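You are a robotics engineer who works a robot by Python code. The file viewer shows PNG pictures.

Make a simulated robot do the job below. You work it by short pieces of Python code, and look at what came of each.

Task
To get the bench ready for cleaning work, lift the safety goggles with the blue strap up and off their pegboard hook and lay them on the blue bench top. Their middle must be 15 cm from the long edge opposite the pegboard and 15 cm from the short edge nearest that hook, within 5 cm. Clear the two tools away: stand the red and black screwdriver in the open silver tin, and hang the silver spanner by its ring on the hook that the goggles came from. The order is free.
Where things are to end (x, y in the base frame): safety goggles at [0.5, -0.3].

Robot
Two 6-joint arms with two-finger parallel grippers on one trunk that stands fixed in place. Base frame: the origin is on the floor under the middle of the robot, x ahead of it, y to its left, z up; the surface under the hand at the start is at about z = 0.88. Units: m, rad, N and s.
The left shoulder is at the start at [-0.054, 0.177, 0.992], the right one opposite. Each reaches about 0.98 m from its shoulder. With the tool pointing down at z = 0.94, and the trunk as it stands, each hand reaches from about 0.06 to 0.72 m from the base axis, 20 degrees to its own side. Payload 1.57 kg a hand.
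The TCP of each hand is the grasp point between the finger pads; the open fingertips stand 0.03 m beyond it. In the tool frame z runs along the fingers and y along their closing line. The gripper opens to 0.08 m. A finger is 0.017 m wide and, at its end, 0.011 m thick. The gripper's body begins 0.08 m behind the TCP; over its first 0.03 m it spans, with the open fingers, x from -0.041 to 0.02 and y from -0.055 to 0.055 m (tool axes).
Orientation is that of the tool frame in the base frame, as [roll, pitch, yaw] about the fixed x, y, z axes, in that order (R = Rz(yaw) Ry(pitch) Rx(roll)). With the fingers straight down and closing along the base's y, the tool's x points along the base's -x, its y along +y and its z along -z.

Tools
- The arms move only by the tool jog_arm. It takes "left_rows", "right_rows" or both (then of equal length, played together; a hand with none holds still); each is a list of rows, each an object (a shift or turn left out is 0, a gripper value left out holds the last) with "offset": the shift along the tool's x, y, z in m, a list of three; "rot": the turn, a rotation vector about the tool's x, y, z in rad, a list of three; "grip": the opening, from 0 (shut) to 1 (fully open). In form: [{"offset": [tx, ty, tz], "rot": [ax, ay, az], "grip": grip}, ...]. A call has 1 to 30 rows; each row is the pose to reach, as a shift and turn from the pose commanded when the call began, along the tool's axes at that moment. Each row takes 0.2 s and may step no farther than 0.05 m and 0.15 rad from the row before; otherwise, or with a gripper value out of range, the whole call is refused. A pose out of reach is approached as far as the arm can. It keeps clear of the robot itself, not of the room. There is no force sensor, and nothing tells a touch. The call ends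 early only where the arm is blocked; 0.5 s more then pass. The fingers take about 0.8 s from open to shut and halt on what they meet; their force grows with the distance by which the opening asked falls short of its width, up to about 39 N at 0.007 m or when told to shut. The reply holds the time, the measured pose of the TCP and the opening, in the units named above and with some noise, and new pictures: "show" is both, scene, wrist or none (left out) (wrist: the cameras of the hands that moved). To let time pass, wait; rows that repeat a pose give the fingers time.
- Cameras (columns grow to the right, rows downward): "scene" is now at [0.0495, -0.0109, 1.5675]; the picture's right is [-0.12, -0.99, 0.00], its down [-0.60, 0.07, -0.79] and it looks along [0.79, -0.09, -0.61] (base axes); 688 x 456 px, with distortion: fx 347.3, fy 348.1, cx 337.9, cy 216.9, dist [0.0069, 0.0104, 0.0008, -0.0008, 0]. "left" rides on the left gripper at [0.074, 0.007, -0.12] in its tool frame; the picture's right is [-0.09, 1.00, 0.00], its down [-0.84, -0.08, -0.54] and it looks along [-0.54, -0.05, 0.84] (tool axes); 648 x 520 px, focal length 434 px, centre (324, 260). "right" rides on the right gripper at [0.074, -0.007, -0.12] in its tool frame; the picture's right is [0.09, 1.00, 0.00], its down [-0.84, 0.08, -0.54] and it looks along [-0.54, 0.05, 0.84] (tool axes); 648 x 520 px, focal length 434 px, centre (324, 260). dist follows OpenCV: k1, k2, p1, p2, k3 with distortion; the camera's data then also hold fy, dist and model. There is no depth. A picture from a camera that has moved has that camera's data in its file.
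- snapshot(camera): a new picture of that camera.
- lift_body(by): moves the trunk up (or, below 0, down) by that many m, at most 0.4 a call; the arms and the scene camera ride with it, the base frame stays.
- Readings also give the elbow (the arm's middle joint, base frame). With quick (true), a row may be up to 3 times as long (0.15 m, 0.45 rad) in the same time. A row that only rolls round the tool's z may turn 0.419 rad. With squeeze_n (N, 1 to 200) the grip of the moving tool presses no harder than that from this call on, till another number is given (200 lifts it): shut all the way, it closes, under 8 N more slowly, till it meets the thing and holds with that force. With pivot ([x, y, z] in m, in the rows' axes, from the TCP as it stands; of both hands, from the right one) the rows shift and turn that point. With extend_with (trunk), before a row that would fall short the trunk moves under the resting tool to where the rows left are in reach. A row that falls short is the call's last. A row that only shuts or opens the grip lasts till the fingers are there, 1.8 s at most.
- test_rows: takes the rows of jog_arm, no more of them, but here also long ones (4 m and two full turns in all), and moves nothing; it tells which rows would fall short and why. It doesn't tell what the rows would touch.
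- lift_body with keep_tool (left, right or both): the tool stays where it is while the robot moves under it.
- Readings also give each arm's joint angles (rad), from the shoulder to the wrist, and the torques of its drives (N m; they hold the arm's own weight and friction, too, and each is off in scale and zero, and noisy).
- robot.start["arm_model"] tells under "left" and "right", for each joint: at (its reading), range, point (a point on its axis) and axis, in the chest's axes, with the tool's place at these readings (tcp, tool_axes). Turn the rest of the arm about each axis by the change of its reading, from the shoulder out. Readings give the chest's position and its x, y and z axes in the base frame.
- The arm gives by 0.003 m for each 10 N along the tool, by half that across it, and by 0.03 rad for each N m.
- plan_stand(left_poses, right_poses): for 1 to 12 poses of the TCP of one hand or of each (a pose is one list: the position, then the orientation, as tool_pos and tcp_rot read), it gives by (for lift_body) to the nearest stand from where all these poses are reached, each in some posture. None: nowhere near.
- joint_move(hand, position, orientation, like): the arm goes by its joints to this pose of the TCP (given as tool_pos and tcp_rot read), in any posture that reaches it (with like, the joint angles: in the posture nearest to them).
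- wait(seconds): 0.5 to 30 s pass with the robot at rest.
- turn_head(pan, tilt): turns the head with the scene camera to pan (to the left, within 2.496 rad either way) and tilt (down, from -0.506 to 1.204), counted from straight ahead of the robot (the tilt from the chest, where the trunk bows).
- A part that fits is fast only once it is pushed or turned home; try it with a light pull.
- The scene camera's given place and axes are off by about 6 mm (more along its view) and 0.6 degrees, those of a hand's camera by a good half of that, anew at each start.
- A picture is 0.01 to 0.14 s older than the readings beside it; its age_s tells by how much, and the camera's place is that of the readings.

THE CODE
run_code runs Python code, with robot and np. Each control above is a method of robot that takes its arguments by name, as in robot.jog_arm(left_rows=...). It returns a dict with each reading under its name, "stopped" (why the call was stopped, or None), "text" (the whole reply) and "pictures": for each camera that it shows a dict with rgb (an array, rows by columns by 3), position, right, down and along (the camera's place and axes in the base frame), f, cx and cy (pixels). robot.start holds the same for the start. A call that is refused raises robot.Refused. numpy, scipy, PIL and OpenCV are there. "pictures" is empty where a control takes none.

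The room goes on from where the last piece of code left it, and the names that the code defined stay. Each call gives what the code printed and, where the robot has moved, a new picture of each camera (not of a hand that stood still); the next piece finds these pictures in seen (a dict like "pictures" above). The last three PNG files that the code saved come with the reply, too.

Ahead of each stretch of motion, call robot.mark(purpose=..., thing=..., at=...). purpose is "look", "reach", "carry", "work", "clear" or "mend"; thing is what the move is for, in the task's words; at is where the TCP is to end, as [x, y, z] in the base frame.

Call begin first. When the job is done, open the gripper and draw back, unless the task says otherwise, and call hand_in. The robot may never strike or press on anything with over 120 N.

Request:
begin()

```text
The code runs in /workdir/runs/start0.
time_s: 0.0
left_tool_pos: [0.3795, 0.1764, 1.1814]
left_tcp_rot: [-3.141, 0.001, -3.141]
left_width: 0.08
left_joint angles: [0.0, -0.056, 0.0, 1.166, 0.0, 1.428, 0.0]
left_joint torques: [0.26, -11.51, 0.0, -9.77, -0.08, 0.0, -0.02]
left_elbow: [-0.0231, 0.1764, 1.3343]
right_tool_pos: [0.3794, -0.1765, 1.181]
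right_tcp_rot: [3.142, 0.0, -3.139]
right_width: 0.0801
right_joint angles: [0.0, -0.059, 0.0, 1.171, 0.0, 1.428, 0.0]
right_joint torques: [-0.15, -10.89, 0.56, -10.62, 0.02, 0.17, 0.0]
right_elbow: [-0.0273, -0.1787, 1.3336]
trunk travel left (down, up): [-0.275, 0.053]
chest position: [-0.0838, -0.0004, 0.9966]
chest axes: [[0.9899, 0.0, -0.1418], [0.0, 1.0, 0.0], [0.1418, 0.0, 0.9899]]
head pan, tilt: [-0.119, 0.653]
at 0 s; pictures: scene, right, left
```

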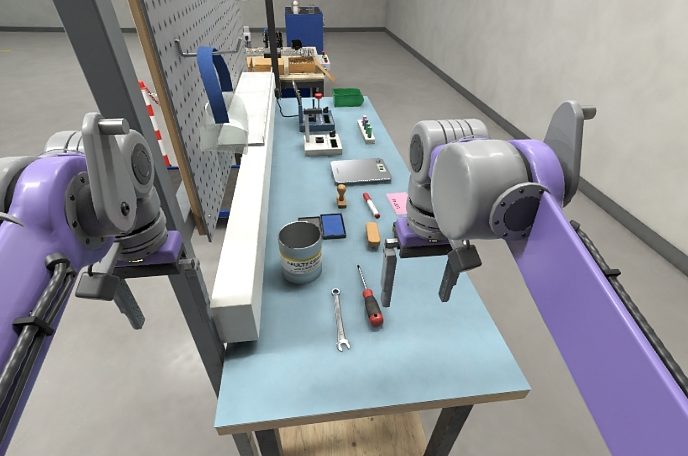

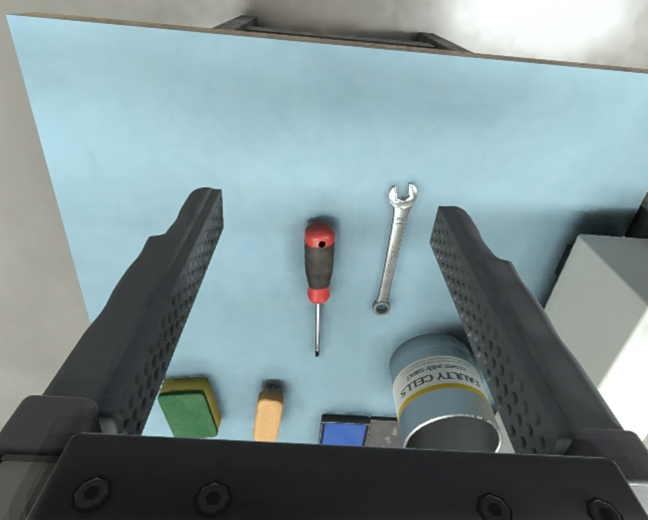

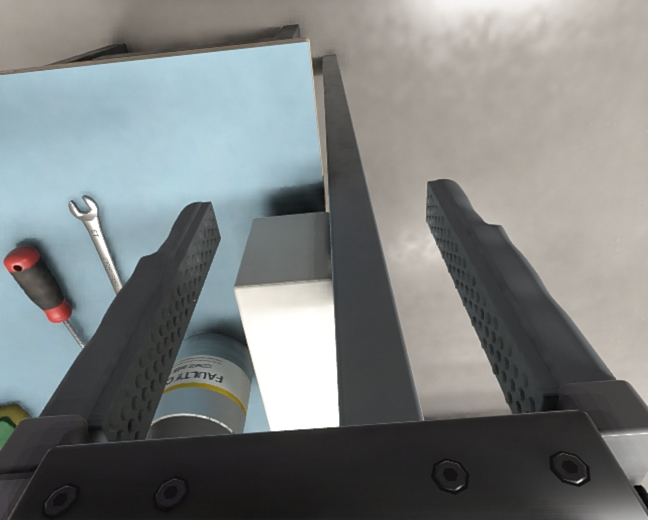

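```python
import numpy as np, cv2
from PIL import Image
print(robot.start.keys())
for k,v in robot.start['pictures'].items():
    print(k,{a:(b if a!='rgb' else b.shape) for a,b in v.items()})
print(robot.start['arm_model'])
def crop(pic,box,s,name,grid=20):
    rgb=pic['rgb'] if isinstance(pic,dict) else pic
    x0,y0,x1,y1=box
    im=cv2.resize(np.ascontiguousarray(rgb[y0:y1,x0:x1]),None,fx=s,fy=s,interpolation=cv2.INTER_CUBIC)
    if grid:
        for x in range((x0//grid+1)*grid,x1,grid):
            X=int((x-x0+0.5)*s); cv2.line(im,(X,0),(X,8),(255,255,0),1); cv2.putText(im,str(x),(X-12,20),cv2.FONT_HERSHEY_SIMPLEX,0.4,(255,255,0),1)
        for y in range((y0//grid+1)*grid,y1,grid):
            Y=int((y-y0+0.5)*s); cv2.line(im,(0,Y),(8,Y),(255,255,0),1); cv2.putText(im,str(y),(10,Y+4),cv2.FONT_HERSHEY_SIMPLEX,0.4,(255,255,0),1)
    Image.fromarray(im).save(name)
S0=robot.start['pictures']
crop(S0['scene'],(130,0,310,180),5,'a.png')
crop(S0['scene'],(250,190,420,370),5,'b.png')
```

```text
dict_keys(['stopped', 'text', 'time_s', 'left_tool_pos', 'left_tcp_rot', 'left_width', 'left_joint angles', 'left_joint torques', 'left_elbow', 'right_tool_pos', 'right_tcp_rot', 'right_width', 'right_joint angles', 'right_joint torques', 'right_elbow', 'trunk travel left (down, up)', 'chest position', 'chest axes', 'head pan, tilt', 'pictures', 'arm_model'])
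scene {'position': array([ 0.0495, -0.0109,  1.5675]), 'right': array([-0.1189, -0.9929,  0.    ]), 'down': array([-0.6028,  0.0722, -0.7946]), 'along': array([ 0.789 , -0.0945, -0.6071]), 'f': 347.3, 'cx': 337.9, 'cy': 216.9, 'fy': 348.1, 'dist': array([ 0.0069,  0.0104,  0.0008, -0.0008,  0.    ]), 'model': 'radial', 'age_s': 0.044, 'rgb': (456, 688, 3)}
right {'position': array([ 0.3057, -0.1834,  1.3023]), 'right': array([-9.170e-02,  9.958e-01,  3.000e-04]), 'down': array([0.8364, 0.0769, 0.5426]), 'along': array([ 0.5403,  0.05  , -0.84  ]), 'f': 433.7, 'cx': 324.0, 'cy': 260.0, 'age_s': 0.038, 'rgb': (520, 648, 3)}
left {'position': array([0.307 , 0.1817, 1.3021]), 'right': array([ 9.190e-02,  9.957e-01, -8.000e-04]), 'down': array([ 0.8378, -0.0769,  0.5406]), 'along': array([ 0.5382, -0.0503, -0.8413]), 'f': 433.7, 'cx': 324.0, 'cy': 260.0, 'age_s': 0.048, 'rgb': (520, 648, 3)}
{'left': {'at': [0.0, -0.0562, 0.0, 1.16605, 0.0, 1.42855, -0.00017], 'range': [[-2.25147, 2.25147], [-0.90757, 1.46608], [0.0, 0.0], [0.48869, 2.9147], [-2.86234, 2.86234], [-2.00713, 2.00713], [-3.00197, 3.00197]], 'point': [[0.03, 0.1766, -0.1619], [0.03, 0.1766, 0.0], [0.0242, 0.1766, 0.1028], [0.0107, 0.1766, 0.3427], [0.3019, 0.1766, 0.4674], [0.4019, 0.1766, 0.4674], [0.4111, 0.1766, 0.4031]], 'axis': [[0.0, 0.0, 1.0], [0.0, 0.0, 0.0], [0.0, 0.0, 0.0], [0.0, 0.0, 0.0], [-1.0, 0.0, 0.0], [0.0, 1.0, 0.0], [-0.1418, 0.0, 0.9899]], 'slides': [False, False, False, False, False, False, False], 'tcp': [0.4331, 0.1766, 0.2496], 'tool_axes': [[-0.9899, 0.0001, -0.1418], [0.0001, 1.0, 0.0], [0.1418, 0.0, -0.9899]]}, 'right': {'at': [0.0, -0.05952, 0.0, 1.17112, -0.00017, 1.4282, 0.00017], 'range': [[-2.25147, 2.25147], [-0.90757, 1.46608], [0.0, 0.0], [0.48869, 2.9147], [-2.86234, 2.86234],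 [-2.00713, 2.00713], [-3.00197, 3.00197]], 'point': [[0.03, -0.1766, -0.1619], [0.03, -0.1766, 0.0], [0.0239, -0.1766, 0.1028], [0.0096, -0.1766, 0.3426], [0.3014, -0.1766, 0.4659], [0.4014, -0.1766, 0.4659], [0.4107, -0.1766, 0.4015]], 'axis': [[0.0, 0.0, -1.0], [0.0, 0.0, 0.0], [0.0, 0.0, 0.0], [0.0, 0.0, 0.0], [1.0, 0.0, 0.0], [0.0, 1.0, -0.0001], [0.1421, -0.0001, -0.9899]], 'slides': [False, False, False, False, False, False, False], 'tcp': [0.4327, -0.1766, 0.2481], 'tool_axes': [[-0.9899, 0.0002, -0.1421], [0.0002, 1.0, -0.0001], [0.1421, -0.0001, -0.9899]]}}
at 0 s; pictures: a.png, b.png
```

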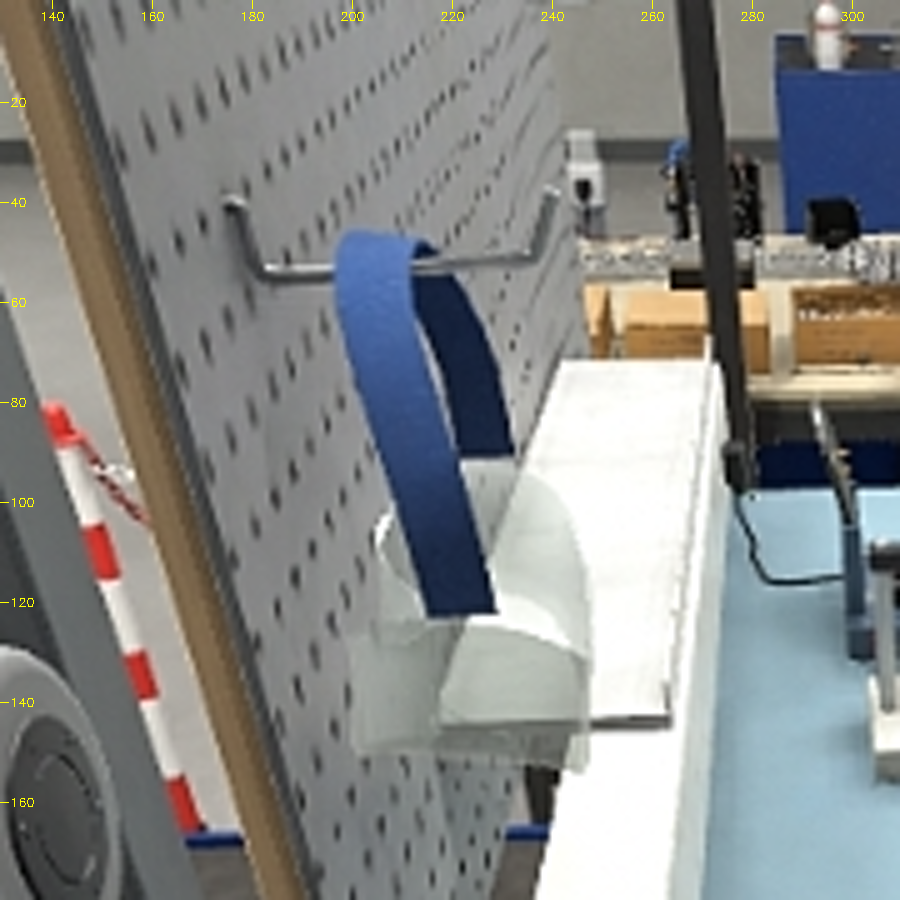

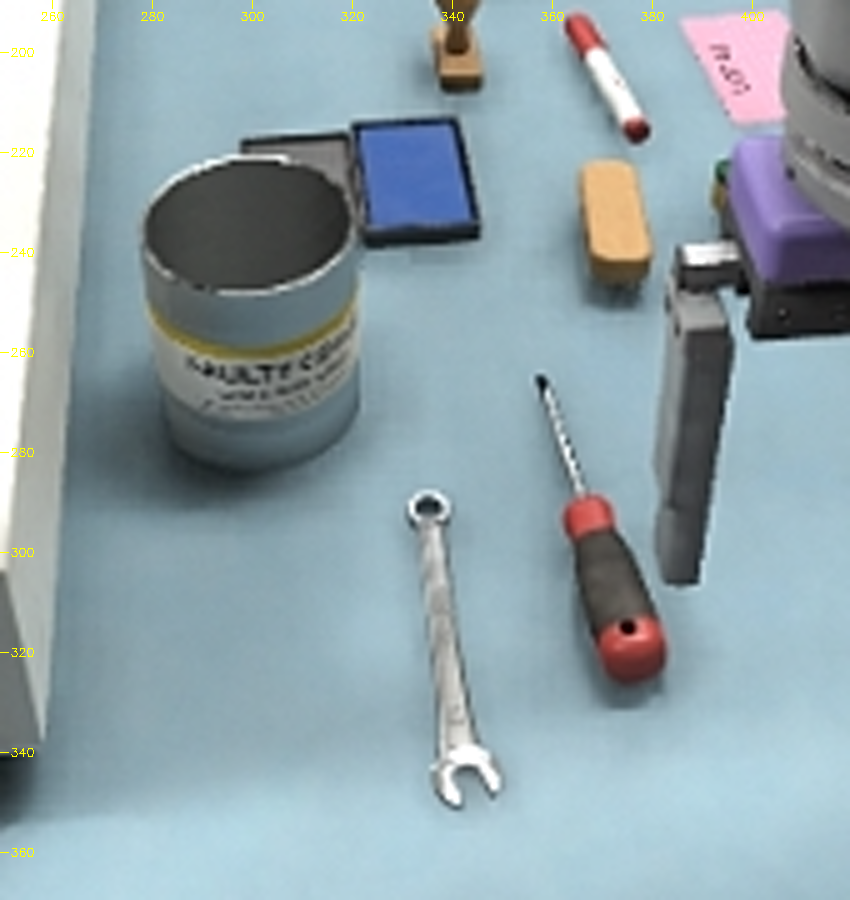

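```python
from scipy.spatial.transform import Rotation as Ro
def ray(pic,u,v):
    K=np.array([[pic['f'],0,pic['cx']],[0,pic.get('fy',pic['f']),pic['cy']],[0,0,1.]])
    d=pic.get('dist',None)
    if d is None: d=np.zeros(5)
    x,y=cv2.undistortPoints(np.array([[[u,v]]],float),K,np.array(d,float))[0,0]
    r=x*np.array(pic['right'])+y*np.array(pic['down'])+np.array(pic['along'])
    return np.array(pic['position']),r/np.linalg.norm(r)
def onz(pic,u,v,z):
    o,r=ray(pic,u,v); return o+r*(z-o[2])/r[2]
def onax(pic,u,v,ax,z):
    o,r=ray(pic,u,v); return o+r*(z-o[ax])/r[ax]
def proj(pic,P):
    P=np.atleast_2d(P)-np.array(pic['position'])
    c=np.stack([P@np.array(pic['right']),P@np.array(pic['down']),P@np.array(pic['along'])],1)
    K=np.array([[pic['f'],0,pic['cx']],[0,pic.get('fy',pic['f']),pic['cy']],[0,0,1.]])
    d=pic.get('dist',None)
    if d is None: d=np.zeros(5)
    return cv2.projectPoints(c,np.zeros(3),np.zeros(3),K,np.array(d,float))[0][:,0,:]
def tri(obs):
    A=np.zeros((3,3));b=np.zeros(3)
    for pic,u,v in obs:
        o,r=ray(pic,u,v);M=np.eye(3)-np.outer(r,r);A+=M;b+=M@o
    P=np.linalg.solve(A,b)
    return P,[np.round(proj(pic,P)[0]-[u,v],1) for pic,u,v in obs]
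np.set_printoptions(precision=4,suppress=True,linewidth=150)
crop(S0['right'],(280,160,460,380),4,'a.png')
crop(S0['left'],(0,180,260,440),4,'b.png')
crop(S0['right'],(360,310,540,470),5,'c.png')
```

```text
at 0 s; pictures: a.png, b.png, c.png
```

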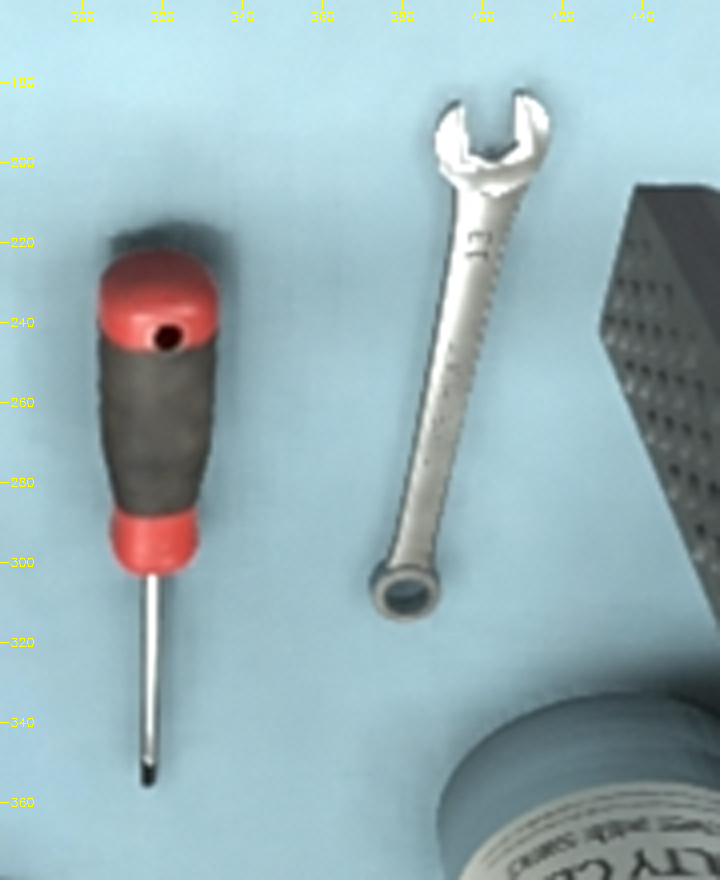

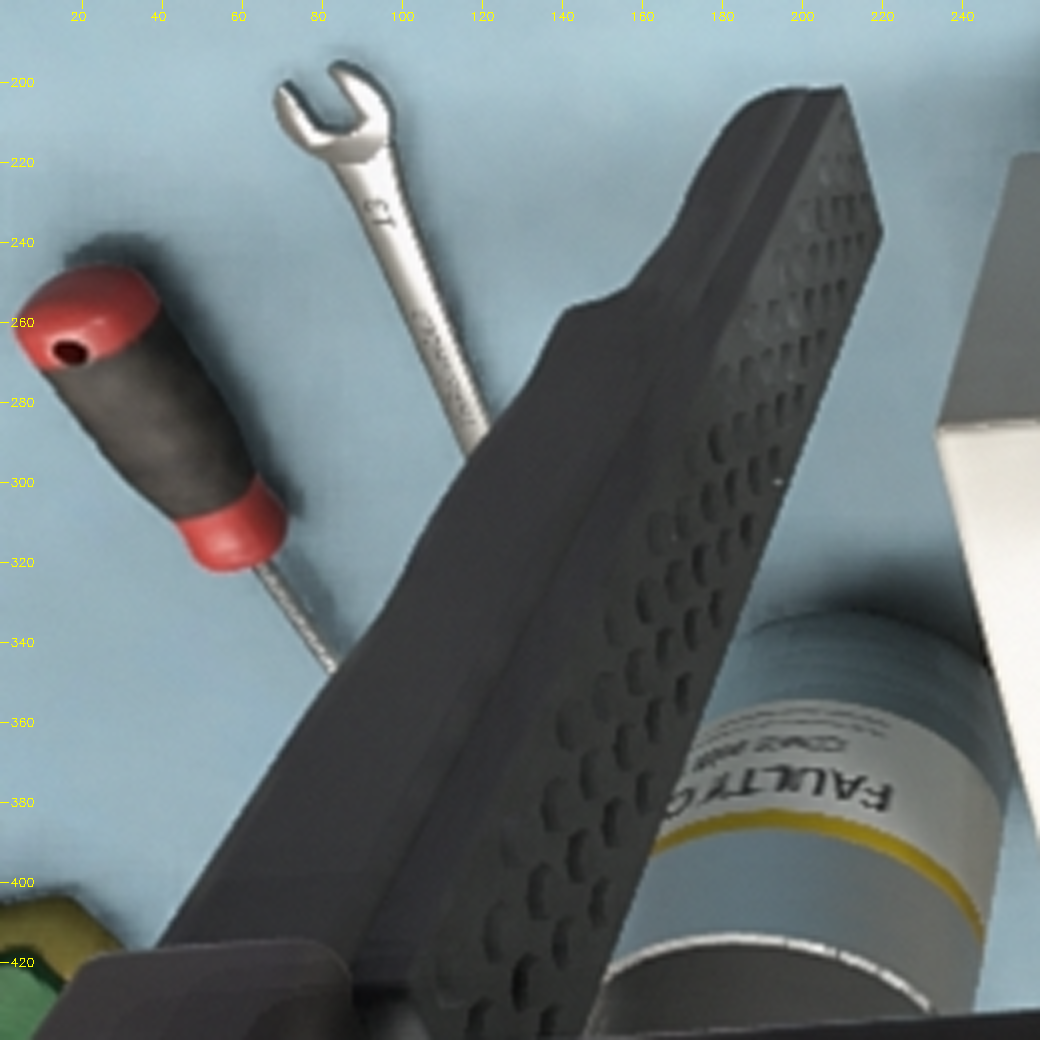

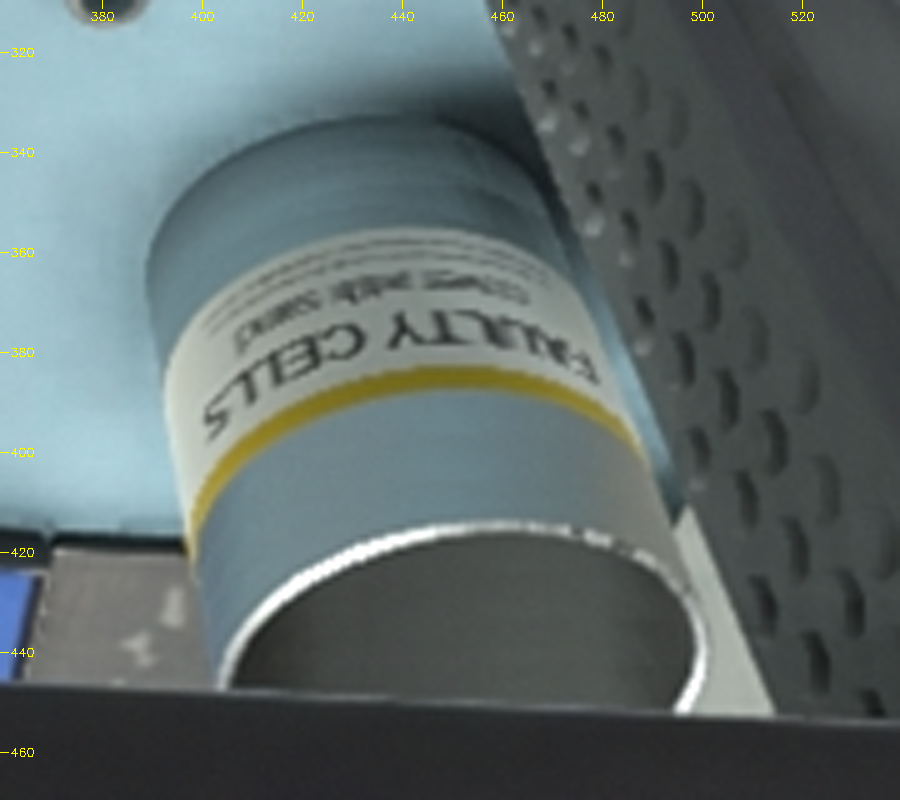

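```python
sc,R0,L0=S0['scene'],S0['right'],S0['left']
print('hole',tri([(sc,375.0,315.0),(R0,321.0,243.6),(L0,17,267.3)]))
print('hole RL',tri([(R0,321.0,243.6),(L0,17,267.3)]))
print('sd tip',tri([(sc,357.6,265),(R0,316.3,355.5)]))
print('ring',tri([(sc,335.3,291.2),(R0,380.5,307.3)]))
print('jaw1',tri([(sc,348.5,348.5),(R0,393,185),(L0,70.5,200)]))
print('jaw2',tri([(sc,341,350.5),(R0,409,182.5),(L0,83,195)]))
print('jaw1',tri([(R0,393,185),(L0,70.5,200)]))
print('jaw2',tri([(R0,409,182.5),(L0,83,195)]))
print('13',tri([(R0,399,221),(L0,94,233)]))
print('corner R',tri([(sc,530,390),(R0,6,14)]))
print('corner L',tri([(sc,215,427),(L0,309,41)]))
for z in (0.87,0.88):
  print(z)
  for n,(u,v) in dict(cR=(530,390),cL=(215,427),farR=(367,96),tinb=(299,283)).items(): print(n,onz(sc,u,v,z))
  print(onz(R0,6,14,z),onz(R0,90,320,z),onz(R0,647,72,z),onz(L0,309,41,z),onz(L0,0,74,z))
```

```text
hole (array([ 0.5284, -0.1603,  0.9203]), [array([ 3.3, -2.7]), array([ 5.5, -2.5]), array([ 3.8, -2.2])])
hole RL (array([ 0.5311, -0.1656,  0.9205]), [array([ 0. , -0.5]), array([0.1, 0.4])])
sd tip (array([ 0.7532, -0.1525,  0.8521]), [array([-0. , -1.6]), array([ 0.5, -3.1])])
ring (array([ 0.6574, -0.0764,  0.8563]), [array([-0.1, -0.7]), array([-0.1, -1.3])])
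jaw1 (array([ 0.4713, -0.0926,  0.8899]), [array([ 3.7, -2.5]), array([ 5. , -2.1]), array([ 4.6, -1.9])])
jaw2 (array([ 0.467 , -0.0766,  0.891 ]), [array([ 4.1, -2.2]), array([ 5.6, -1.7]), array([ 5. , -1.6])])
jaw1 (array([ 0.473 , -0.0975,  0.8911]), [array([ 0.1, -0.5]), array([0.1, 0.5])])
jaw2 (array([ 0.4685, -0.082 ,  0.8917]), [array([ 0.1, -0.5]), array([0.1, 0.5])])
13 (array([ 0.5107, -0.085 ,  0.8957]), [array([ 0. , -0.4]), array([0.1, 0.4])])
corner R (array([ 0.3563, -0.4536,  0.8551]), [array([ 4.5, -2.1]), array([13. , -0.3])])
corner L (array([0.3438, 0.169 , 0.8981]), [array([ 2.6, -2.7]), array([ 4.3, -5.6])])
0.87
cR [ 0.347  -0.4331  0.87  ]
cL [0.3521 0.1805 0.87  ]
farR [ 2.1314 -0.4382  0.87  ]
tinb [0.6827 0.017  0.87  ]
[ 0.3558 -0.4559  0.87  ] [ 0.7043 -0.4527  0.87  ] [0.3497 0.1215 0.87  ] [0.3504 0.1639 0.87  ] [ 0.3514 -0.125   0.87  ]
0.88
cR [ 0.3427 -0.427   0.88  ]
cL [0.3477 0.1778 0.88  ]
farR [ 2.1015 -0.432   0.88  ]
tinb [0.6736 0.0166 0.88  ]
[ 0.3547 -0.4496  0.88  ] [ 0.6951 -0.4465  0.88  ] [0.3487 0.1145 0.88  ] [0.3494 0.1643 0.88  ] [ 0.3504 -0.1179  0.88  ]
at 0 s; pictures: none, as the robot has not moved
```

```python
robot.mark(purpose="look",thing="safety goggles and pegboard hook",at=[0.3794,-0.1765,1.181])
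r=robot.turn_head(pan=0.12,tilt=0.36)
print(r['text'])
S1=r['pictures']['scene']; print({a:b for a,b in S1.items() if a!='rgb'})
for y in (0.16,0.17,0.18,0.19): print(y,onax(sc,176,40,1,y),onax(sc,182,54,1,y))
```

```text
time_s: 1.2
left_tool_pos: [0.3795, 0.1764, 1.1814]
left_tcp_rot: [-3.141, 0.001, -3.141]
left_width: 0.08
left_joint angles: [0.0, -0.056, 0.0, 1.166, 0.0, 1.428, 0.0]
left_joint torques: [0.28, -11.36, 0.27, -9.58, -0.03, -0.04, 0.0]
left_elbow: [-0.0231, 0.1764, 1.3343]
right_tool_pos: [0.3794, -0.1765, 1.181]
right_tcp_rot: [3.142, 0.0, -3.139]
right_width: 0.0801
right_joint angles: [0.0, -0.059, 0.0, 1.171, 0.0, 1.428, 0.0]
right_joint torques: [-0.05, -10.92, 0.03, -10.61, -0.04, 0.1, 0.04]
right_elbow: [-0.0273, -0.1787, 1.3336]
trunk travel left (down, up): [-0.275, 0.053]
chest position: [-0.0838, -0.0004, 0.9966]
chest axes: [[0.9899, 0.0, -0.1418], [0.0, 1.0, 0.0], [0.1418, 0.0, 0.9899]]
head pan, tilt: [0.119, 0.36]
{'position': array([0.0566, 0.0117, 1.5955]), 'right': array([ 0.1191, -0.9929,  0.    ]), 'down': array([-0.3492, -0.0419, -0.9361]), 'along': array([ 0.9295,  0.1115, -0.3517]), 'f': 347.3, 'cx': 337.9, 'cy': 216.9, 'fy': 348.1, 'dist': array([ 0.0069,  0.0104,  0.0008, -0.0008,  0.    ]), 'model': 'radial', 'age_s': 0.04}
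0.16 [0.6464 0.16   1.4609] [0.6585 0.16   1.4391]
0.17 [0.6814 0.17   1.4547] [0.6941 0.17   1.4316]
0.18 [0.7163 0.18   1.4484] [0.7298 0.18   1.4241]
0.19 [0.7512 0.19   1.4422] [0.7654 0.19   1.4166]
at 1 s; pictures: scene
```

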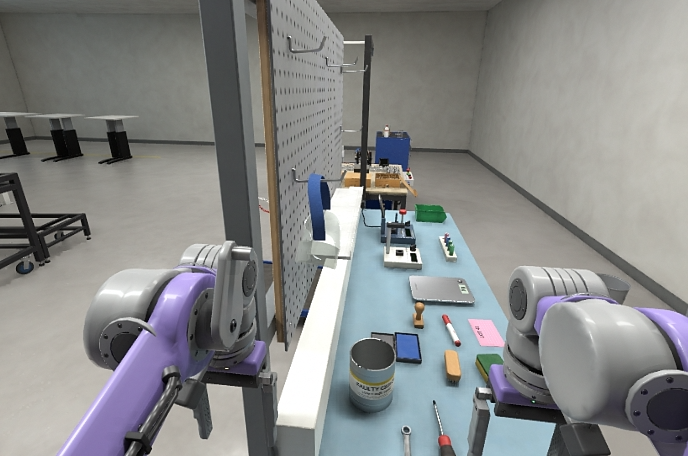

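```python
crop(S1,(255,150,375,290),7,'a.png',10)
crop(S1,(250,0,390,150),6,'b.png',10)
crop(S1,(230,300,420,456),5,'c.png',10)
```

```text
at 1 s; pictures: a.png, b.png, c.png
```

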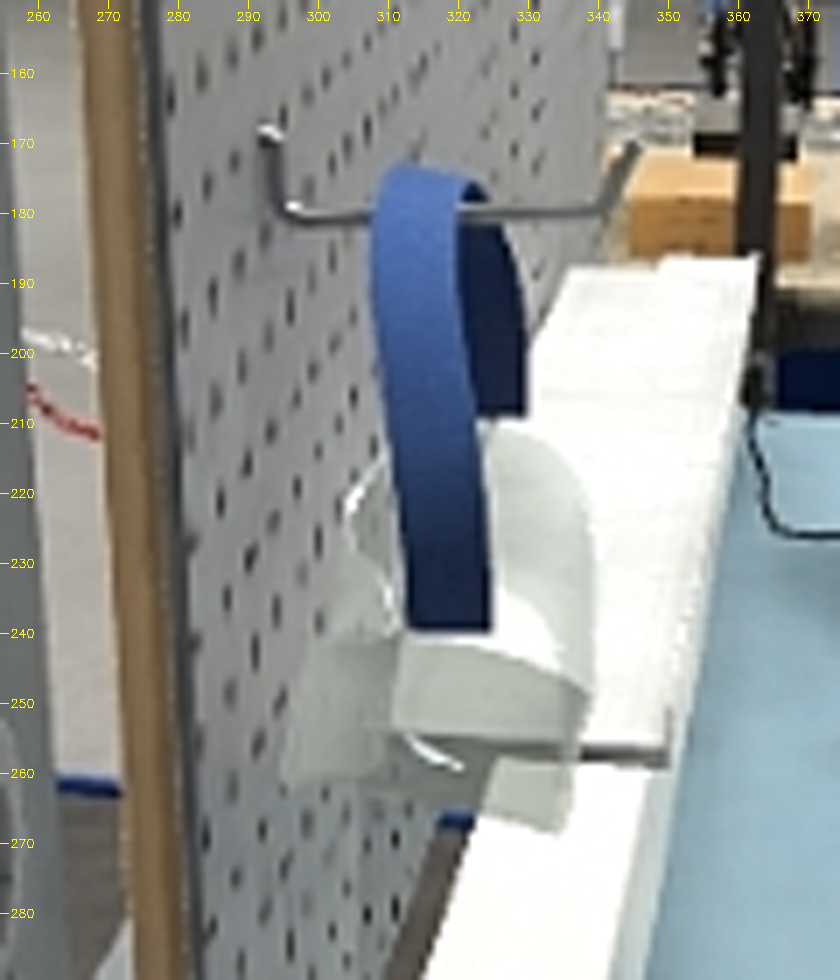

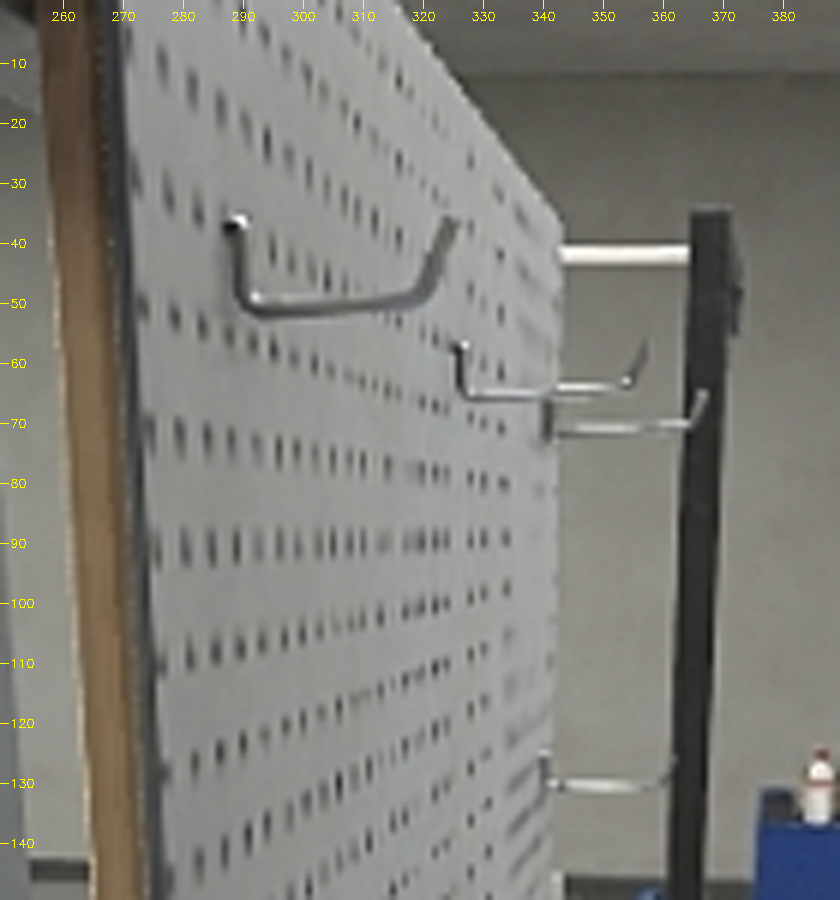

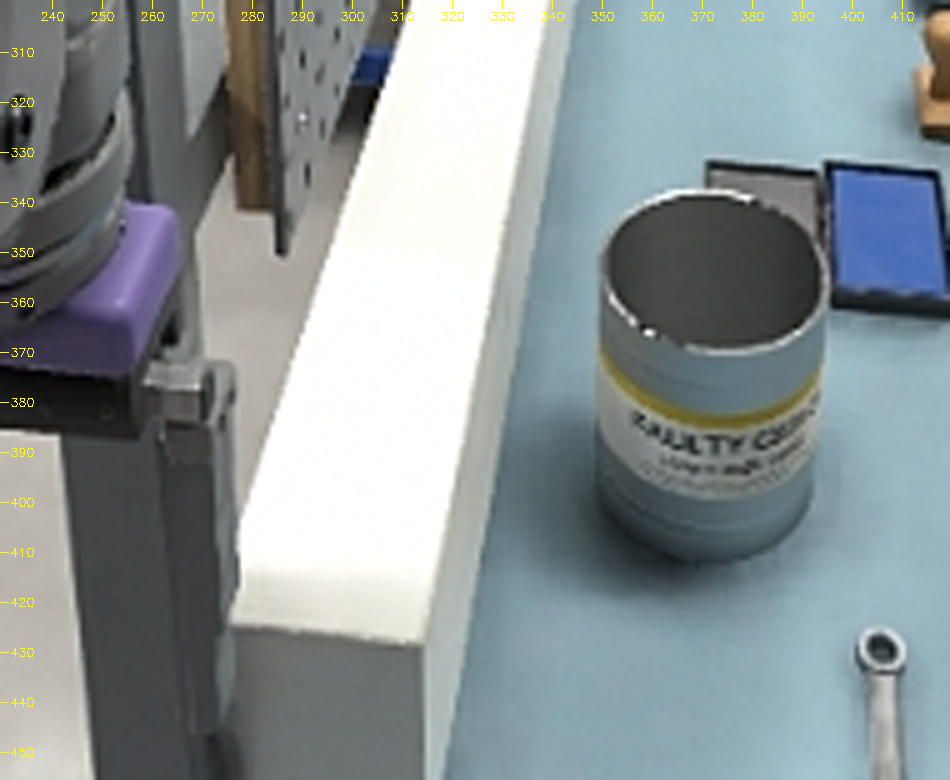

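```python
def Rm(rpy): return Ro.from_euler('xyz',rpy).as_matrix()
pR=np.array(robot.start['right_tool_pos']);RR=Rm(robot.start['right_tcp_rot'])
pL=np.array(robot.start['left_tool_pos']);RL=Rm(robot.start['left_tcp_rot'])
for p,R,pic in((pR,RR,R0),(pL,RL,L0)):
    pts=[p+R@np.array([x,y,0.03]) for y in(-0.04,0.04) for x in (0.0085,-0.0085)]
    print(proj(pic,np.array(pts)))
crop(R0,(160,170,480,290),4,'a.png',10)
crop(L0,(160,160,480,300),4,'b.png',10)
crop(R0,(140,360,420,450),4,'c.png',10)
print(tri([(sc,176,40),(S1,293,168.5)]),tri([(sc,240,38),(S1,345,170.5)]),tri([(sc,228.5,122),(S1,324.7,239.7)]),tri([(sc,335.3,291.2),(S1,405.6,429.3)]))
```

```text
[[218.6721 178.999 ]
 [220.5004 219.6855]
 [431.1048 196.6296]
 [421.663  235.4675]]
[[220.2437 195.5232]
 [229.6825 234.7313]
 [434.198  176.9984]
 [432.2727 218.142 ]]
(array([0.6496, 0.162 , 1.4597]), [array([-0.6,  0.5]), array([ 0.6, -0.4])]) (array([0.6275, 0.0662, 1.4643]), [array([-1.2,  0.9]), array([ 1.1, -0.7])]) (array([0.5662, 0.0934, 1.363 ]), [array([-0.6,  0.5]), array([ 0.6, -0.4])]) (array([ 0.6421, -0.0739,  0.8701]), [array([-0.5,  0.4]), array([ 0.6, -0.5])])
at 1 s; pictures: a.png, b.png, c.png
```

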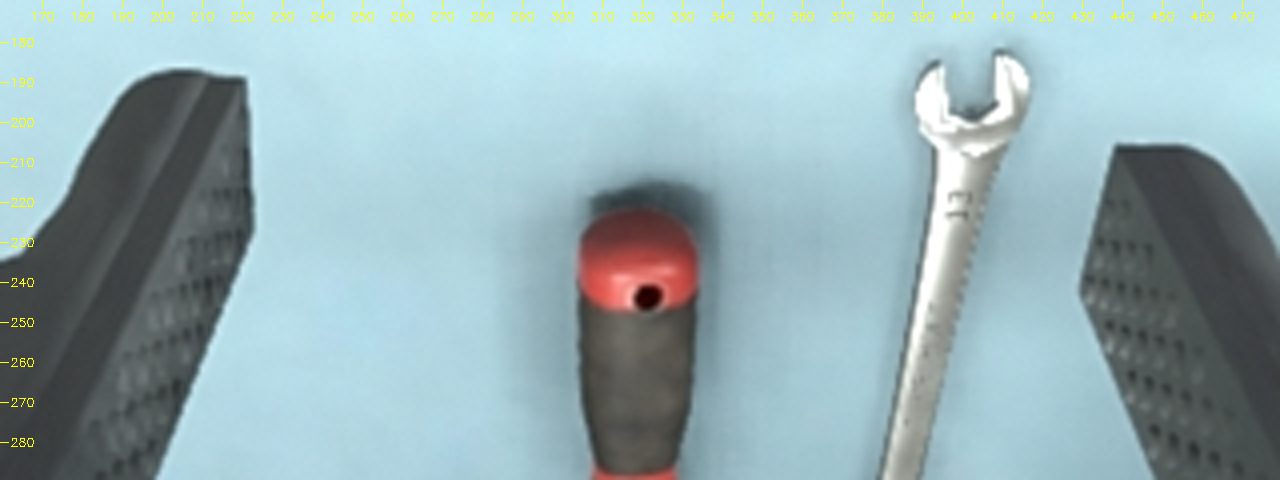

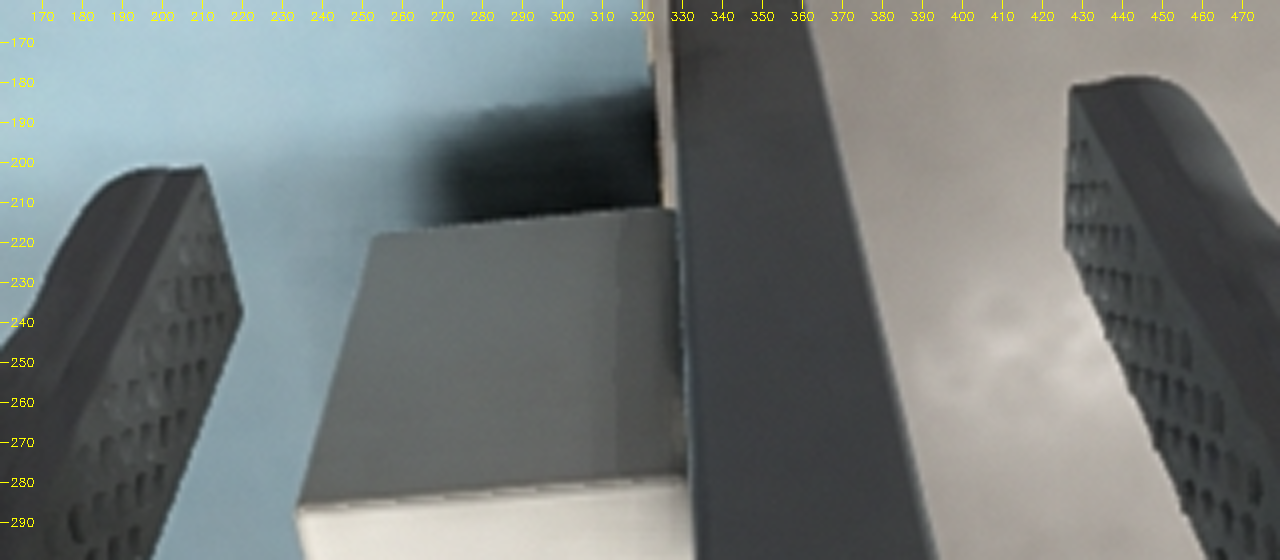

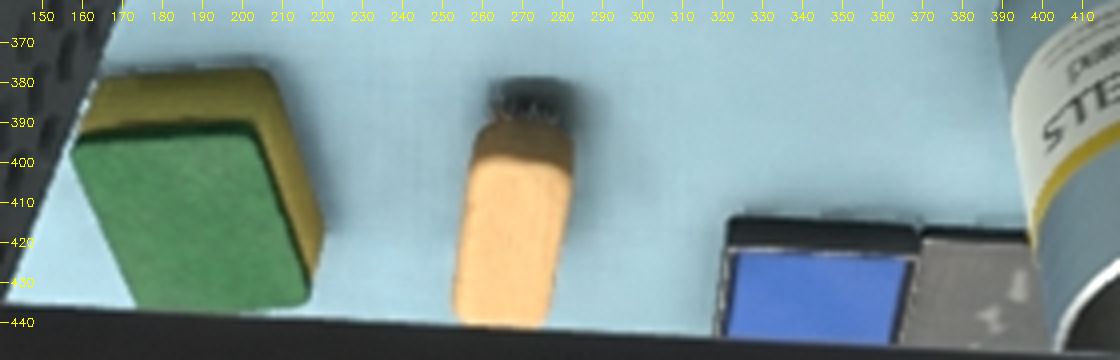

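```python
from scipy.optimize import least_squares
PICS={'sc':('scene',sc),'S1':('scene',S1),'R0':('right',R0),'L0':('left',L0)}
def corr(pic,e):
    C=np.stack([pic['right'],pic['down'],pic['along']],1)
    U,_,Vt=np.linalg.svd(C);C=U@Vt
    C2=C@Ro.from_rotvec(e[3:6]).as_matrix()
    q=dict(pic);q['position']=np.array(pic['position'])+C@e[:3];q['right'],q['down'],q['along']=C2.T
    return q
OBS={ # name: [(pic,u,v)]
'hole':[('sc',375.0,315.0),('R0',321.0,243.6),('L0',17,267.3)],
'sdtip':[('sc',357.6,265),('R0',316.3,355.5)],
'ring':[('sc',335.3,291.2),('R0',380.5,307.3),('S1',405.6,429.3)],
'jaw1':[('sc',348.5,348.5),('R0',393,185),('L0',70.5,200)],
'jaw2':[('sc',341,350.5),('R0',409,182.5),('L0',83,195)],
'13':[('R0',399,221),('L0',94,233),('sc',340.5,332.5)],
'cR':[('sc',530,390),('R0',6,14)],
'cL':[('sc',215,427),('L0',309,41)],
'trunkTR':[('L0',234,286),('S1',314.3,428)],
'trunkTL':[('L0',331,278.3),('S1',275.5,424.5)],
'padR':[('sc',343.7,234.3),('R0',322.5,423),('S1',418.3,357.5)],
'hookroot':[('sc',176,40),('S1',293,168.5)],
'hooktip':[('sc',240,38),('S1',345,170.5)],
'strapN':[('sc',228.5,122),('S1',324.7,239.7)],
'strapF':[('sc',232,90.7),('S1',329.7,208.8)],
}
ZPRI={'cR':0,'cL':0,'jaw1':0.004,'jaw2':0.004,'13':0.004,'ring':0.006}
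FING={'R0':(pR,RR,[(220.7,188.7),(223,228),(438.3,205.8),(429.7,243.5)]),'L0':(pL,RL,[(210.3,201),(220,238),(427,181),(425.8,221.5)])}
CAMS=['scene','right','left']
def BA(verbose=True,extra=None):
    global E,PT,ZT,FG
    names=list(OBS)
    x0=[np.zeros(18),[0.88,0.03,0.0085]]+[tri([(PICS[p][1],u,v) for p,u,v in OBS[n]])[0] for n in names]
    x0=np.concatenate(x0)
    def res(x):
        e={c:x[6*i:6*i+6] for i,c in enumerate(CAMS)};zt,fz,fx=x[18:21]
        P={n:x[21+3*i:24+3*i] for i,n in enumerate(names)}
        cp={k:corr(p,e[c]) for k,(c,p) in PICS.items()}
        r=[e['scene']/[.004,.004,.007,.007,.007,.007],e['right']/([.0025]*3+[.004]*3),e['left']/([.0025]*3+[.004]*3),[(zt-0.88)/0.005,(fz-0.03)/0.001,(fx-0.0085)/0.0005]]
        for n in names:
            for p,u,v in OBS[n]: r.append((proj(cp[p],P[n])[0]-[u,v])/0.8)
            if n in ZPRI: r.append([(P[n][2]-zt-ZPRI[n])/0.0015])
        for k,(p,R,uv) in FING.items():
            pts=[p+R@np.array([xx,y,fz]) for y in(-0.04,0.04) for xx in (fx,-fx)]
            r.append(((proj(cp[k],np.array(pts))-np.array(uv))/1.2).ravel())
        if extra: r.append(extra(P,zt,cp))
        return np.concatenate(r)
    s=least_squares(res,x0,loss='soft_l1',f_scale=1.5,x_scale=0.01)
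    x=s.x;E={c:x[6*i:6*i+6] for i,c in enumerate(CAMS)};ZT=x[18];FG=x[19:21]
    PT={n:x[21+3*i:24+3*i] for i,n in enumerate(names)}
    cov=np.linalg.inv(s.jac.T@s.jac);sd=np.sqrt(np.diag(cov))
    if verbose:
        print('cost',s.cost,'zt',ZT,sd[18],FG)
        for c in CAMS: print(c,E[c])
        for i,n in enumerate(names): print(n,PT[n],sd[21+3*i:24+3*i],[np.round(proj(C(p),PT[n])[0]-[u,v],1).tolist() for p,u,v in OBS[n]])
def C(k): return corr(PICS[k][1],E[PICS[k][0]])
BA()
```

```text
cost 15.65610019823735 zt 0.8763396510818712 0.0027159356689386233 [0.0287 0.0082]
scene [ 0.0043 -0.0034 -0.0073  0.003   0.0057 -0.0111]
right [-0.0016 -0.0028  0.0024  0.0011 -0.0021  0.0048]
left [ 0.002  -0.0008  0.0012  0.0017  0.0064  0.0022]
hole [ 0.5355 -0.1677  0.9084] [0.0021 0.0014 0.0032] [[0.2, -0.2], [0.1, 0.1], [0.0, -0.2]]
sdtip [ 0.7241 -0.1585  0.882 ] [0.0107 0.0018 0.0106] [[0.0, 0.2], [-0.0, 0.1]]
ring [ 0.6357 -0.0862  0.8824] [0.0027 0.0016 0.003 ] [[0.1, 0.5], [-0.1, 0.5], [-0.2, 0.3]]
jaw1 [ 0.4758 -0.0978  0.8797] [0.0016 0.0013 0.0028] [[0.1, -0.3], [0.2, 0.0], [-0.2, -0.1]]
jaw2 [ 0.4714 -0.082   0.8802] [0.0015 0.0013 0.0028] [[0.7, 0.1], [0.2, 0.0], [0.1, 0.1]]
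13 [ 0.5152 -0.0854  0.8823] [0.0018 0.0014 0.003 ] [[-0.4, -0.1], [0.7, -0.2], [0.4, 0.0]]
cR [ 0.3516 -0.4514  0.8757] [0.0016 0.0028 0.0031] [[-0.1, -2.0], [0.0, -0.4]]
cL [0.3493 0.169  0.8759] [0.0012 0.0012 0.003 ] [[-0.2, -0.6], [-0.1, -0.2]]
trunkTR [0.5026 0.0961 1.0225] [0.0032 0.0015 0.0046] [[-0.0, 0.3], [-0.2, 0.7]]
trunkTL [0.5146 0.1725 1.0051] [0.0048 0.0011 0.0069] [[-0.0, 0.2], [-0.2, 0.4]]
padR [ 0.8686 -0.1379  0.8783] [0.0107 0.0021 0.0084] [[-0.1, -0.8], [0.0, -0.1], [0.1, 0.4]]
hookroot [0.6229 0.1504 1.4705] [0.0346 0.0096 0.0078] [[0.2, -0.2], [-0.2, 0.2]]
hooktip [0.6037 0.0584 1.4756] [0.0334 0.0046 0.0075] [[-0.3, 0.2], [0.4, -0.3]]
strapN [0.5412 0.0829 1.3787] [0.0282 0.0054 0.0123] [[0.1, -0.1], [-0.1, 0.1]]
strapF [0.7029 0.0981 1.3732] [0.0447 0.0074 0.0152] [[0.2, -0.2], [-0.2, 0.2]]
at 1 s; pictures: none, as the robot has not moved
```

```python
def circ(c,r,n=200):
    t=np.linspace(0,2*np.pi,n);return np.stack([c[0]+r*np.cos(t),c[1]+r*np.sin(t),np.full(n,c[2])],1)
rim={'sc':[(278.2,235),(298.5,248),(320.5,234),(300,220.6),(285,244.5),(313,244.2)],
'S1':[(350.3,353),(372,337.3),(394.5,354),(374,370),(358.5,365.7)],
'R0':[(404.5,446),(420,425.5),(440,417),(462,414.7),(485,419),(499.5,437),(496,451)],
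'L0':[(152,422),(170,415.3),(185,414),(210,419),(231,431)]}
base={'sc':[(299,283.2),(288,280),(315,278)],'S1':[(370,412),(355,407),(387,406)],'R0':[(438,332.5),(410,338.5),(393,353),(460,338.5)],'L0':[(210,332),(190,336),(240,341)]}
def res(x):
    r=[]
    for D,z in((rim,x[3]),(base,ZT)):
        for k,pts in D.items():
            for u,v in pts:
                P=onz(C(k),u,v,z);r.append(np.hypot(P[0]-x[0],P[1]-x[1])-x[2])
    return np.array(r)
s=least_squares(res,[0.72,0.02,0.05,1.0]);print(s.x,np.round(s.fun*1000,1));TIN=s.x
c=C('R0')
for n,(u,v,z) in dict(end=(318.5,222,0.885),l1=(304.3,237,0.893),r1=(333.7,237,0.893),l2=(304.5,262,0.892),r2=(332.3,262,0.892),l3=(307.5,287,0.89),r3=(328.5,287,0.89),l4=(307,295,.89),r4=(329,295,.89),front=(317.5,303,0.895),tip=(316.3,355.5,0.888)).items(): print(n,onz(c,u,v,z))
c=C('sc')
for n,(u,v,z) in dict(end=(376,326,0.885),front=(366.3,288.5,0.895),tip=(357.6,264.5,0.888)).items(): print(n,onz(c,u,v,z))
print(tri([(C('R0'),317.3,303),(C('L0'),64,320.5)]))
```

```text
[ 0.7304 -0.0033  0.0542  1.0027] [-0.8 -2.2 -0.3  2.1 -3.4 -1.4 -1.7  1.4 -0.3 -0.   0.2 -0.7  0.4  0.8  0.4  0.6 -1.9 -2.1  0.4  0.9  1.5  1.   1.2 -3.1 -1.9 -4.3  0.6  2.8 -0.1
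  1.3  0.3  0.   2.5  2.2  1.1  2.5]
end [ 0.5225 -0.1716  0.885 ]
l1 [ 0.5377 -0.1856  0.893 ]
r1 [ 0.535  -0.1541  0.893 ]
l2 [ 0.5704 -0.1834  0.892 ]
r2 [ 0.5677 -0.1524  0.892 ]
l3 [ 0.6062 -0.1777  0.89  ]
r3 [ 0.6041 -0.1533  0.89  ]
l4 [ 0.618  -0.1776  0.89  ]
r4 [ 0.6157 -0.1516  0.89  ]
front [ 0.6249 -0.1645  0.895 ]
tip [ 0.7179 -0.1588  0.888 ]
end [ 0.5217 -0.1686  0.885 ]
front [ 0.6271 -0.1644  0.895 ]
tip [ 0.7207 -0.1576  0.888 ]
(array([ 0.6283, -0.1645,  0.8896]), [array([ 0. , -0.6]), array([0. , 0.6])])
at 1 s; pictures: none, as the robot has not moved
```

```python
from scipy.spatial.transform import Slerp
from scipy.interpolate import CubicSpline, PchipInterpolator
d2r=np.pi/180
def rv(v): return Ro.from_rotvec(np.array(v,float)).as_matrix()
Rx=lambda a:rv([a*d2r,0,0]);Ry=lambda a:rv([0,a*d2r,0]);Rz=lambda a:rv([0,0,a*d2r])
DOWN=np.diag([-1.,1,-1])
def rpy(R): return Ro.from_matrix(R).as_euler('xyz')
CMD={'p':pR.copy(),'R':RR.copy(),'g':1.0}
LAST=robot.start
AM=robot.start['arm_model']['right'];Q0=np.array(AM['at'])
def chest(r=None):
    r=r or LAST; return np.array(r['chest position']),np.array(r['chest axes']).T
def fk(q,ch=None):
    cp,cR=ch or chest()
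    R1=rv([0,0,-q[0]]);sh=np.array([0.03,-0.1766,0])
    el=0.3432*np.array([np.sin(q[1]),0,np.cos(q[1])]);w0=el+0.3168*np.array([np.sin(q[3]),0,np.cos(q[3])]);w=w0+[0.1,0,0]
    Rt=R1@rv([q[4],0,0])@rv([0,q[5]-Q0[5],0])@rv(np.array(AM['axis'][6])*q[6])@np.array(AM['tool_axes']).T
    W=sh+R1@w
    return cp+cR@(W+Rt[:,2]*0.22),cR@Rt,cp+cR@(sh+R1@el),cp+cR@W
LIM=np.array(AM['range']);IDX=[0,1,3,4,5,6]
def ik(p,R,q0=None,ch=None):
    q0=np.array(LAST['right_joint angles'] if q0 is None else q0,float)
    def f(x):
        q=np.zeros(7);q[IDX]=x;P,RT,_,_=fk(q,ch)
        return np.r_[P-p,0.2*Ro.from_matrix(R.T@RT).as_rotvec()]
    s=least_squares(f,np.clip(q0[IDX],LIM[IDX,0]+1e-3,LIM[IDX,1]-1e-3),bounds=(LIM[IDX,0],LIM[IDX,1]))
    q=np.zeros(7);q[IDX]=s.x;return q,np.linalg.norm(s.fun)
print(fk(robot.start['right_joint angles'])[:3])
def path(wps,vp=0.04,vr=0.13,ease=True,start=None):
    """wps: list of (p,R,grip). Smooth path through them, sampled into rows (world poses)."""
    st=start or (CMD['p'],CMD['R'],CMD['g'])
    W=[st]+list(wps)
    P=np.array([w[0] for w in W],float);Rs=Ro.from_matrix([w[1] for w in W]);G=np.array([w[2] for w in W],float)
    seg=np.maximum(np.linalg.norm(np.diff(P,axis=0),axis=1)/vp,(Rs[:-1].inv()*Rs[1:]).magnitude()/vr);seg=np.maximum(seg,1e-3)
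    t=np.r_[0,np.cumsum(seg)]
    q=Rs.as_quat()
    for i in range(1,len(q)):
        if q[i]@q[i-1]<0:q[i]*=-1
    tt=np.linspace(0,t[-1],600)
    if len(W)>2:
        pp=PchipInterpolator(t,P)(tt);rr=Ro.from_quat(PchipInterpolator(t,q)(tt))
    else:
        pp=P[0]+(P[1]-P[0])*(tt/t[-1])[:,None];rr=Slerp(t,Rs)(tt)
    gg=np.interp(tt,t,G)
    ds=np.maximum(np.linalg.norm(np.diff(pp,axis=0),axis=1)/vp,(rr[:-1].inv()*rr[1:]).magnitude()/vr);s=np.r_[0,np.cumsum(ds)]
    n=max(1,int(np.ceil(s[-1]+(1.3 if ease else 0))))
    w=np.ones(n)
    if ease and n>=4: w[0]=0.55;w[-1]=0.4;w[-2]=0.75
    ss=np.cumsum(w)/w.sum()*s[-1]
    ii=np.clip(np.searchsorted(s,ss),0,599);ii[-1]=599
    return [(pp[i],rr[i].as_matrix(),float(gg[i])) for i in ii]
def torows(poses):
    return [{'offset':(CMD['R'].T@(p-CMD['p'])).tolist(),'rot':Ro.from_matrix(CMD['R'].T@R).as_rotvec().tolist(),'grip':float(np.clip(g,0,1))} for p,R,g in poses]
def meas(r=None):
    r=r or LAST;return np.array(r['right_tool_pos']),Rm(r['right_tcp_rot'])
def go(poses,show='both',**kw):
    global LAST
    assert len(poses)<=30,len(poses)
    r=robot.jog_arm(right_rows=torows(poses),show=show,**kw);LAST=r
    CMD['p'],CMD['R'],CMD['g']=np.array(poses[-1][0]),poses[-1][1],poses[-1][2]
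    p,R=meas(r)
    print('stopped',r['stopped'],'t',r['time_s'],'pos',p,'err mm',np.round((p-CMD['p'])*1000,1),'rot err',Ro.from_matrix(R@CMD['R'].T).as_rotvec(),'w',r['right_width'])
    print(' q',r['right_joint angles'],'tau',r['right_joint torques'],'chest',r['chest position'])
    return r
def chk(poses,q0=None,every=3,ch=None):
    q=q0
    for i,(p,R,g) in enumerate(poses):
        q,e=ik(p,R,q,ch)
        if i%every==0 or i==len(poses)-1 or e>1e-3: print(i,p,np.round(q[IDX],2),round(e,4),'wrist',fk(q,ch)[3])
    return q
# screwdriver
yaw=np.degrees(np.arctan2(-0.1585+0.1698,0.72-0.5365));print('yaw',yaw)
beta=20
Rg=Rz(yaw)@Ry(-beta)@DOWN
axp=np.array([0.555,-0.1687,0.8925])
pg=axp-Rg[:,2]*0.020
print(Rg,pg,ik(pg,Rg))
sdir=Rz(yaw)@np.array([1,0,-0.03]);sdir/=np.linalg.norm(sdir)
tip_t=Rg.T@(axp+sdir*0.165-pg);print('tip in tool',tip_t)
for psi in (30,45,60):
    lean=20
    Rp=Rz(psi)@Ry(90-lean-1.7)@Ry(-beta)@DOWN
    # flip: camera on top, pointing along psi
    Rp=Rz(psi)@Rz(180)@Ry(90+lean-1.7)@Ry(-beta)@DOWN
    tipw=np.array([TIN[0],TIN[1],0.883])+Rz(psi)@[0.008,0,0]
    pp=tipw-Rp@tip_t
    print(psi,Rp[:,2],Rp[:,0],Rp@Rg.T@sdir,pp,ik(pp,Rp,[0,0.8,0,1.8,1.5,0.8,-1.5]),ik(pp,Rp,[0,0.8,0,1.8,1.5,0.8,1.5]))
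    print('  above',ik(pp+[0,0,0.15],Rp,[0,0.8,0,1.8,1.5,0.8,-1.5]))
```

```text
(array([ 0.3799, -0.177 ,  1.1808]), array([[-1.0001,  0.0002,  0.0005],
       [ 0.0002,  1.    , -0.0001],
       [-0.0005, -0.0001, -1.0001]]), array([-0.0256, -0.177 ,  1.3344]))
yaw 3.5238461446137284
[[-0.9379 -0.0615  0.3414]
 [-0.0578  0.9981  0.021 ]
 [-0.342   0.     -0.9397]] [ 0.5482 -0.1691  0.9113] (array([-0.0065,  0.3352,  0.    ,  1.9761,  0.0205,  1.08  , -0.062 ]), np.float64(4.353236306817204e-10))
tip in tool [-0.1533  0.      0.0811]
30 [ 0.8656  0.4998 -0.0297] [0.0257 0.0148 0.9996] [ 0.2965  0.1712 -0.9396] [ 0.6711 -0.0375  1.0386] (array([-0.0565,  0.4825,  0.    ,  2.1595,  1.7755,  0.4779,  1.317 ]), np.float64(4.450310813020845e-14)) (array([-0.0565,  0.4825,  0.    ,  2.1595,  1.7755,  0.4779,  1.317 ]), np.float64(2.3263828450608836e-12))
  above (array([-0.0589,  0.2636,  0.    ,  1.7445,  1.7764,  0.4756,  1.3159]), np.float64(3.06893961807565e-14))
45 [ 0.7068  0.7068 -0.0297] [0.021  0.021  0.9996] [ 0.2421  0.2421 -0.9396] [ 0.682  -0.0517  1.0386] (array([0.0532, 0.5858, 0.    , 2.069 , 1.666 , 0.8429, 1.4064]), np.float64(1.8780597675946663e-09)) (array([0.0532, 0.5858, 0.    , 2.069 , 1.666 , 0.8429, 1.4064]), np.float64(2.2405501244835843e-12))
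  above (array([0.0553, 0.3942, 0.    , 1.6777, 1.6658, 0.845 , 1.4067]), np.float64(2.124956109465508e-09))
60 [ 0.4998  0.8656 -0.0297] [0.0148 0.0257 0.9996] [ 0.1712  0.2965 -0.9396] [ 0.6962 -0.0626  1.0386] (array([0.1208, 0.7477, 0.    , 1.9207, 1.616 , 1.1691, 1.4296]), np.float64(9.896576182188128e-12)) (array([0.1208, 0.7477, 0.    , 1.9207, 1.616 , 1.1691, 1.4296]), np.float64(1.2102279999019858e-08))
  above (array([0.125 , 0.5977, 0.    , 1.546 , 1.6159, 1.1733, 1.4298]), np.float64(3.298063919963328e-11))
at 1 s; pictures: none, as the robot has not moved
```

```python
robot.mark(purpose="reach",thing="red and black screwdriver",at=pg.tolist())
P=path([(pg-Rg[:,2]*0.06,Rg,0.75)])
print(robot.test_rows(right_rows=torows(P))['text'][:300])
r=go(P)
R1=r['pictures']['right'];PICS['R1']=('right',R1);pR1,RR1=meas()
crop(R1,(220,120,540,440),3,'a.png')
for n in ('hole','sdtip','ring','jaw1','jaw2','13'): print(n,proj(C('R1'),PT[n]))
```

```text
every row is in reach
stopped None t 3.7 pos [ 0.53   -0.1725  0.9651] err mm [ 2.3 -2.1 -2.6] rot err [ 0.0005  0.0011 -0.0027] w 0.0601
 q [0.002, 0.213, 0.0, 1.845, 0.026, 1.08, -0.07] tau [-0.21, -15.22, 0.32, -10.58, 0.01, -0.17, -0.01] chest [-0.0838, -0.0004, 0.9966]
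hole [[339.6051 162.6402]]
sdtip [[311.2801 325.2826]]
ring [[436.8386 271.2816]]
jaw1 [[556.9363   8.2352]]
jaw2 [[605.7076   3.1953]]
13 [[534.2362 111.2556]]
at 4 s; pictures: scene, right, a.png
```

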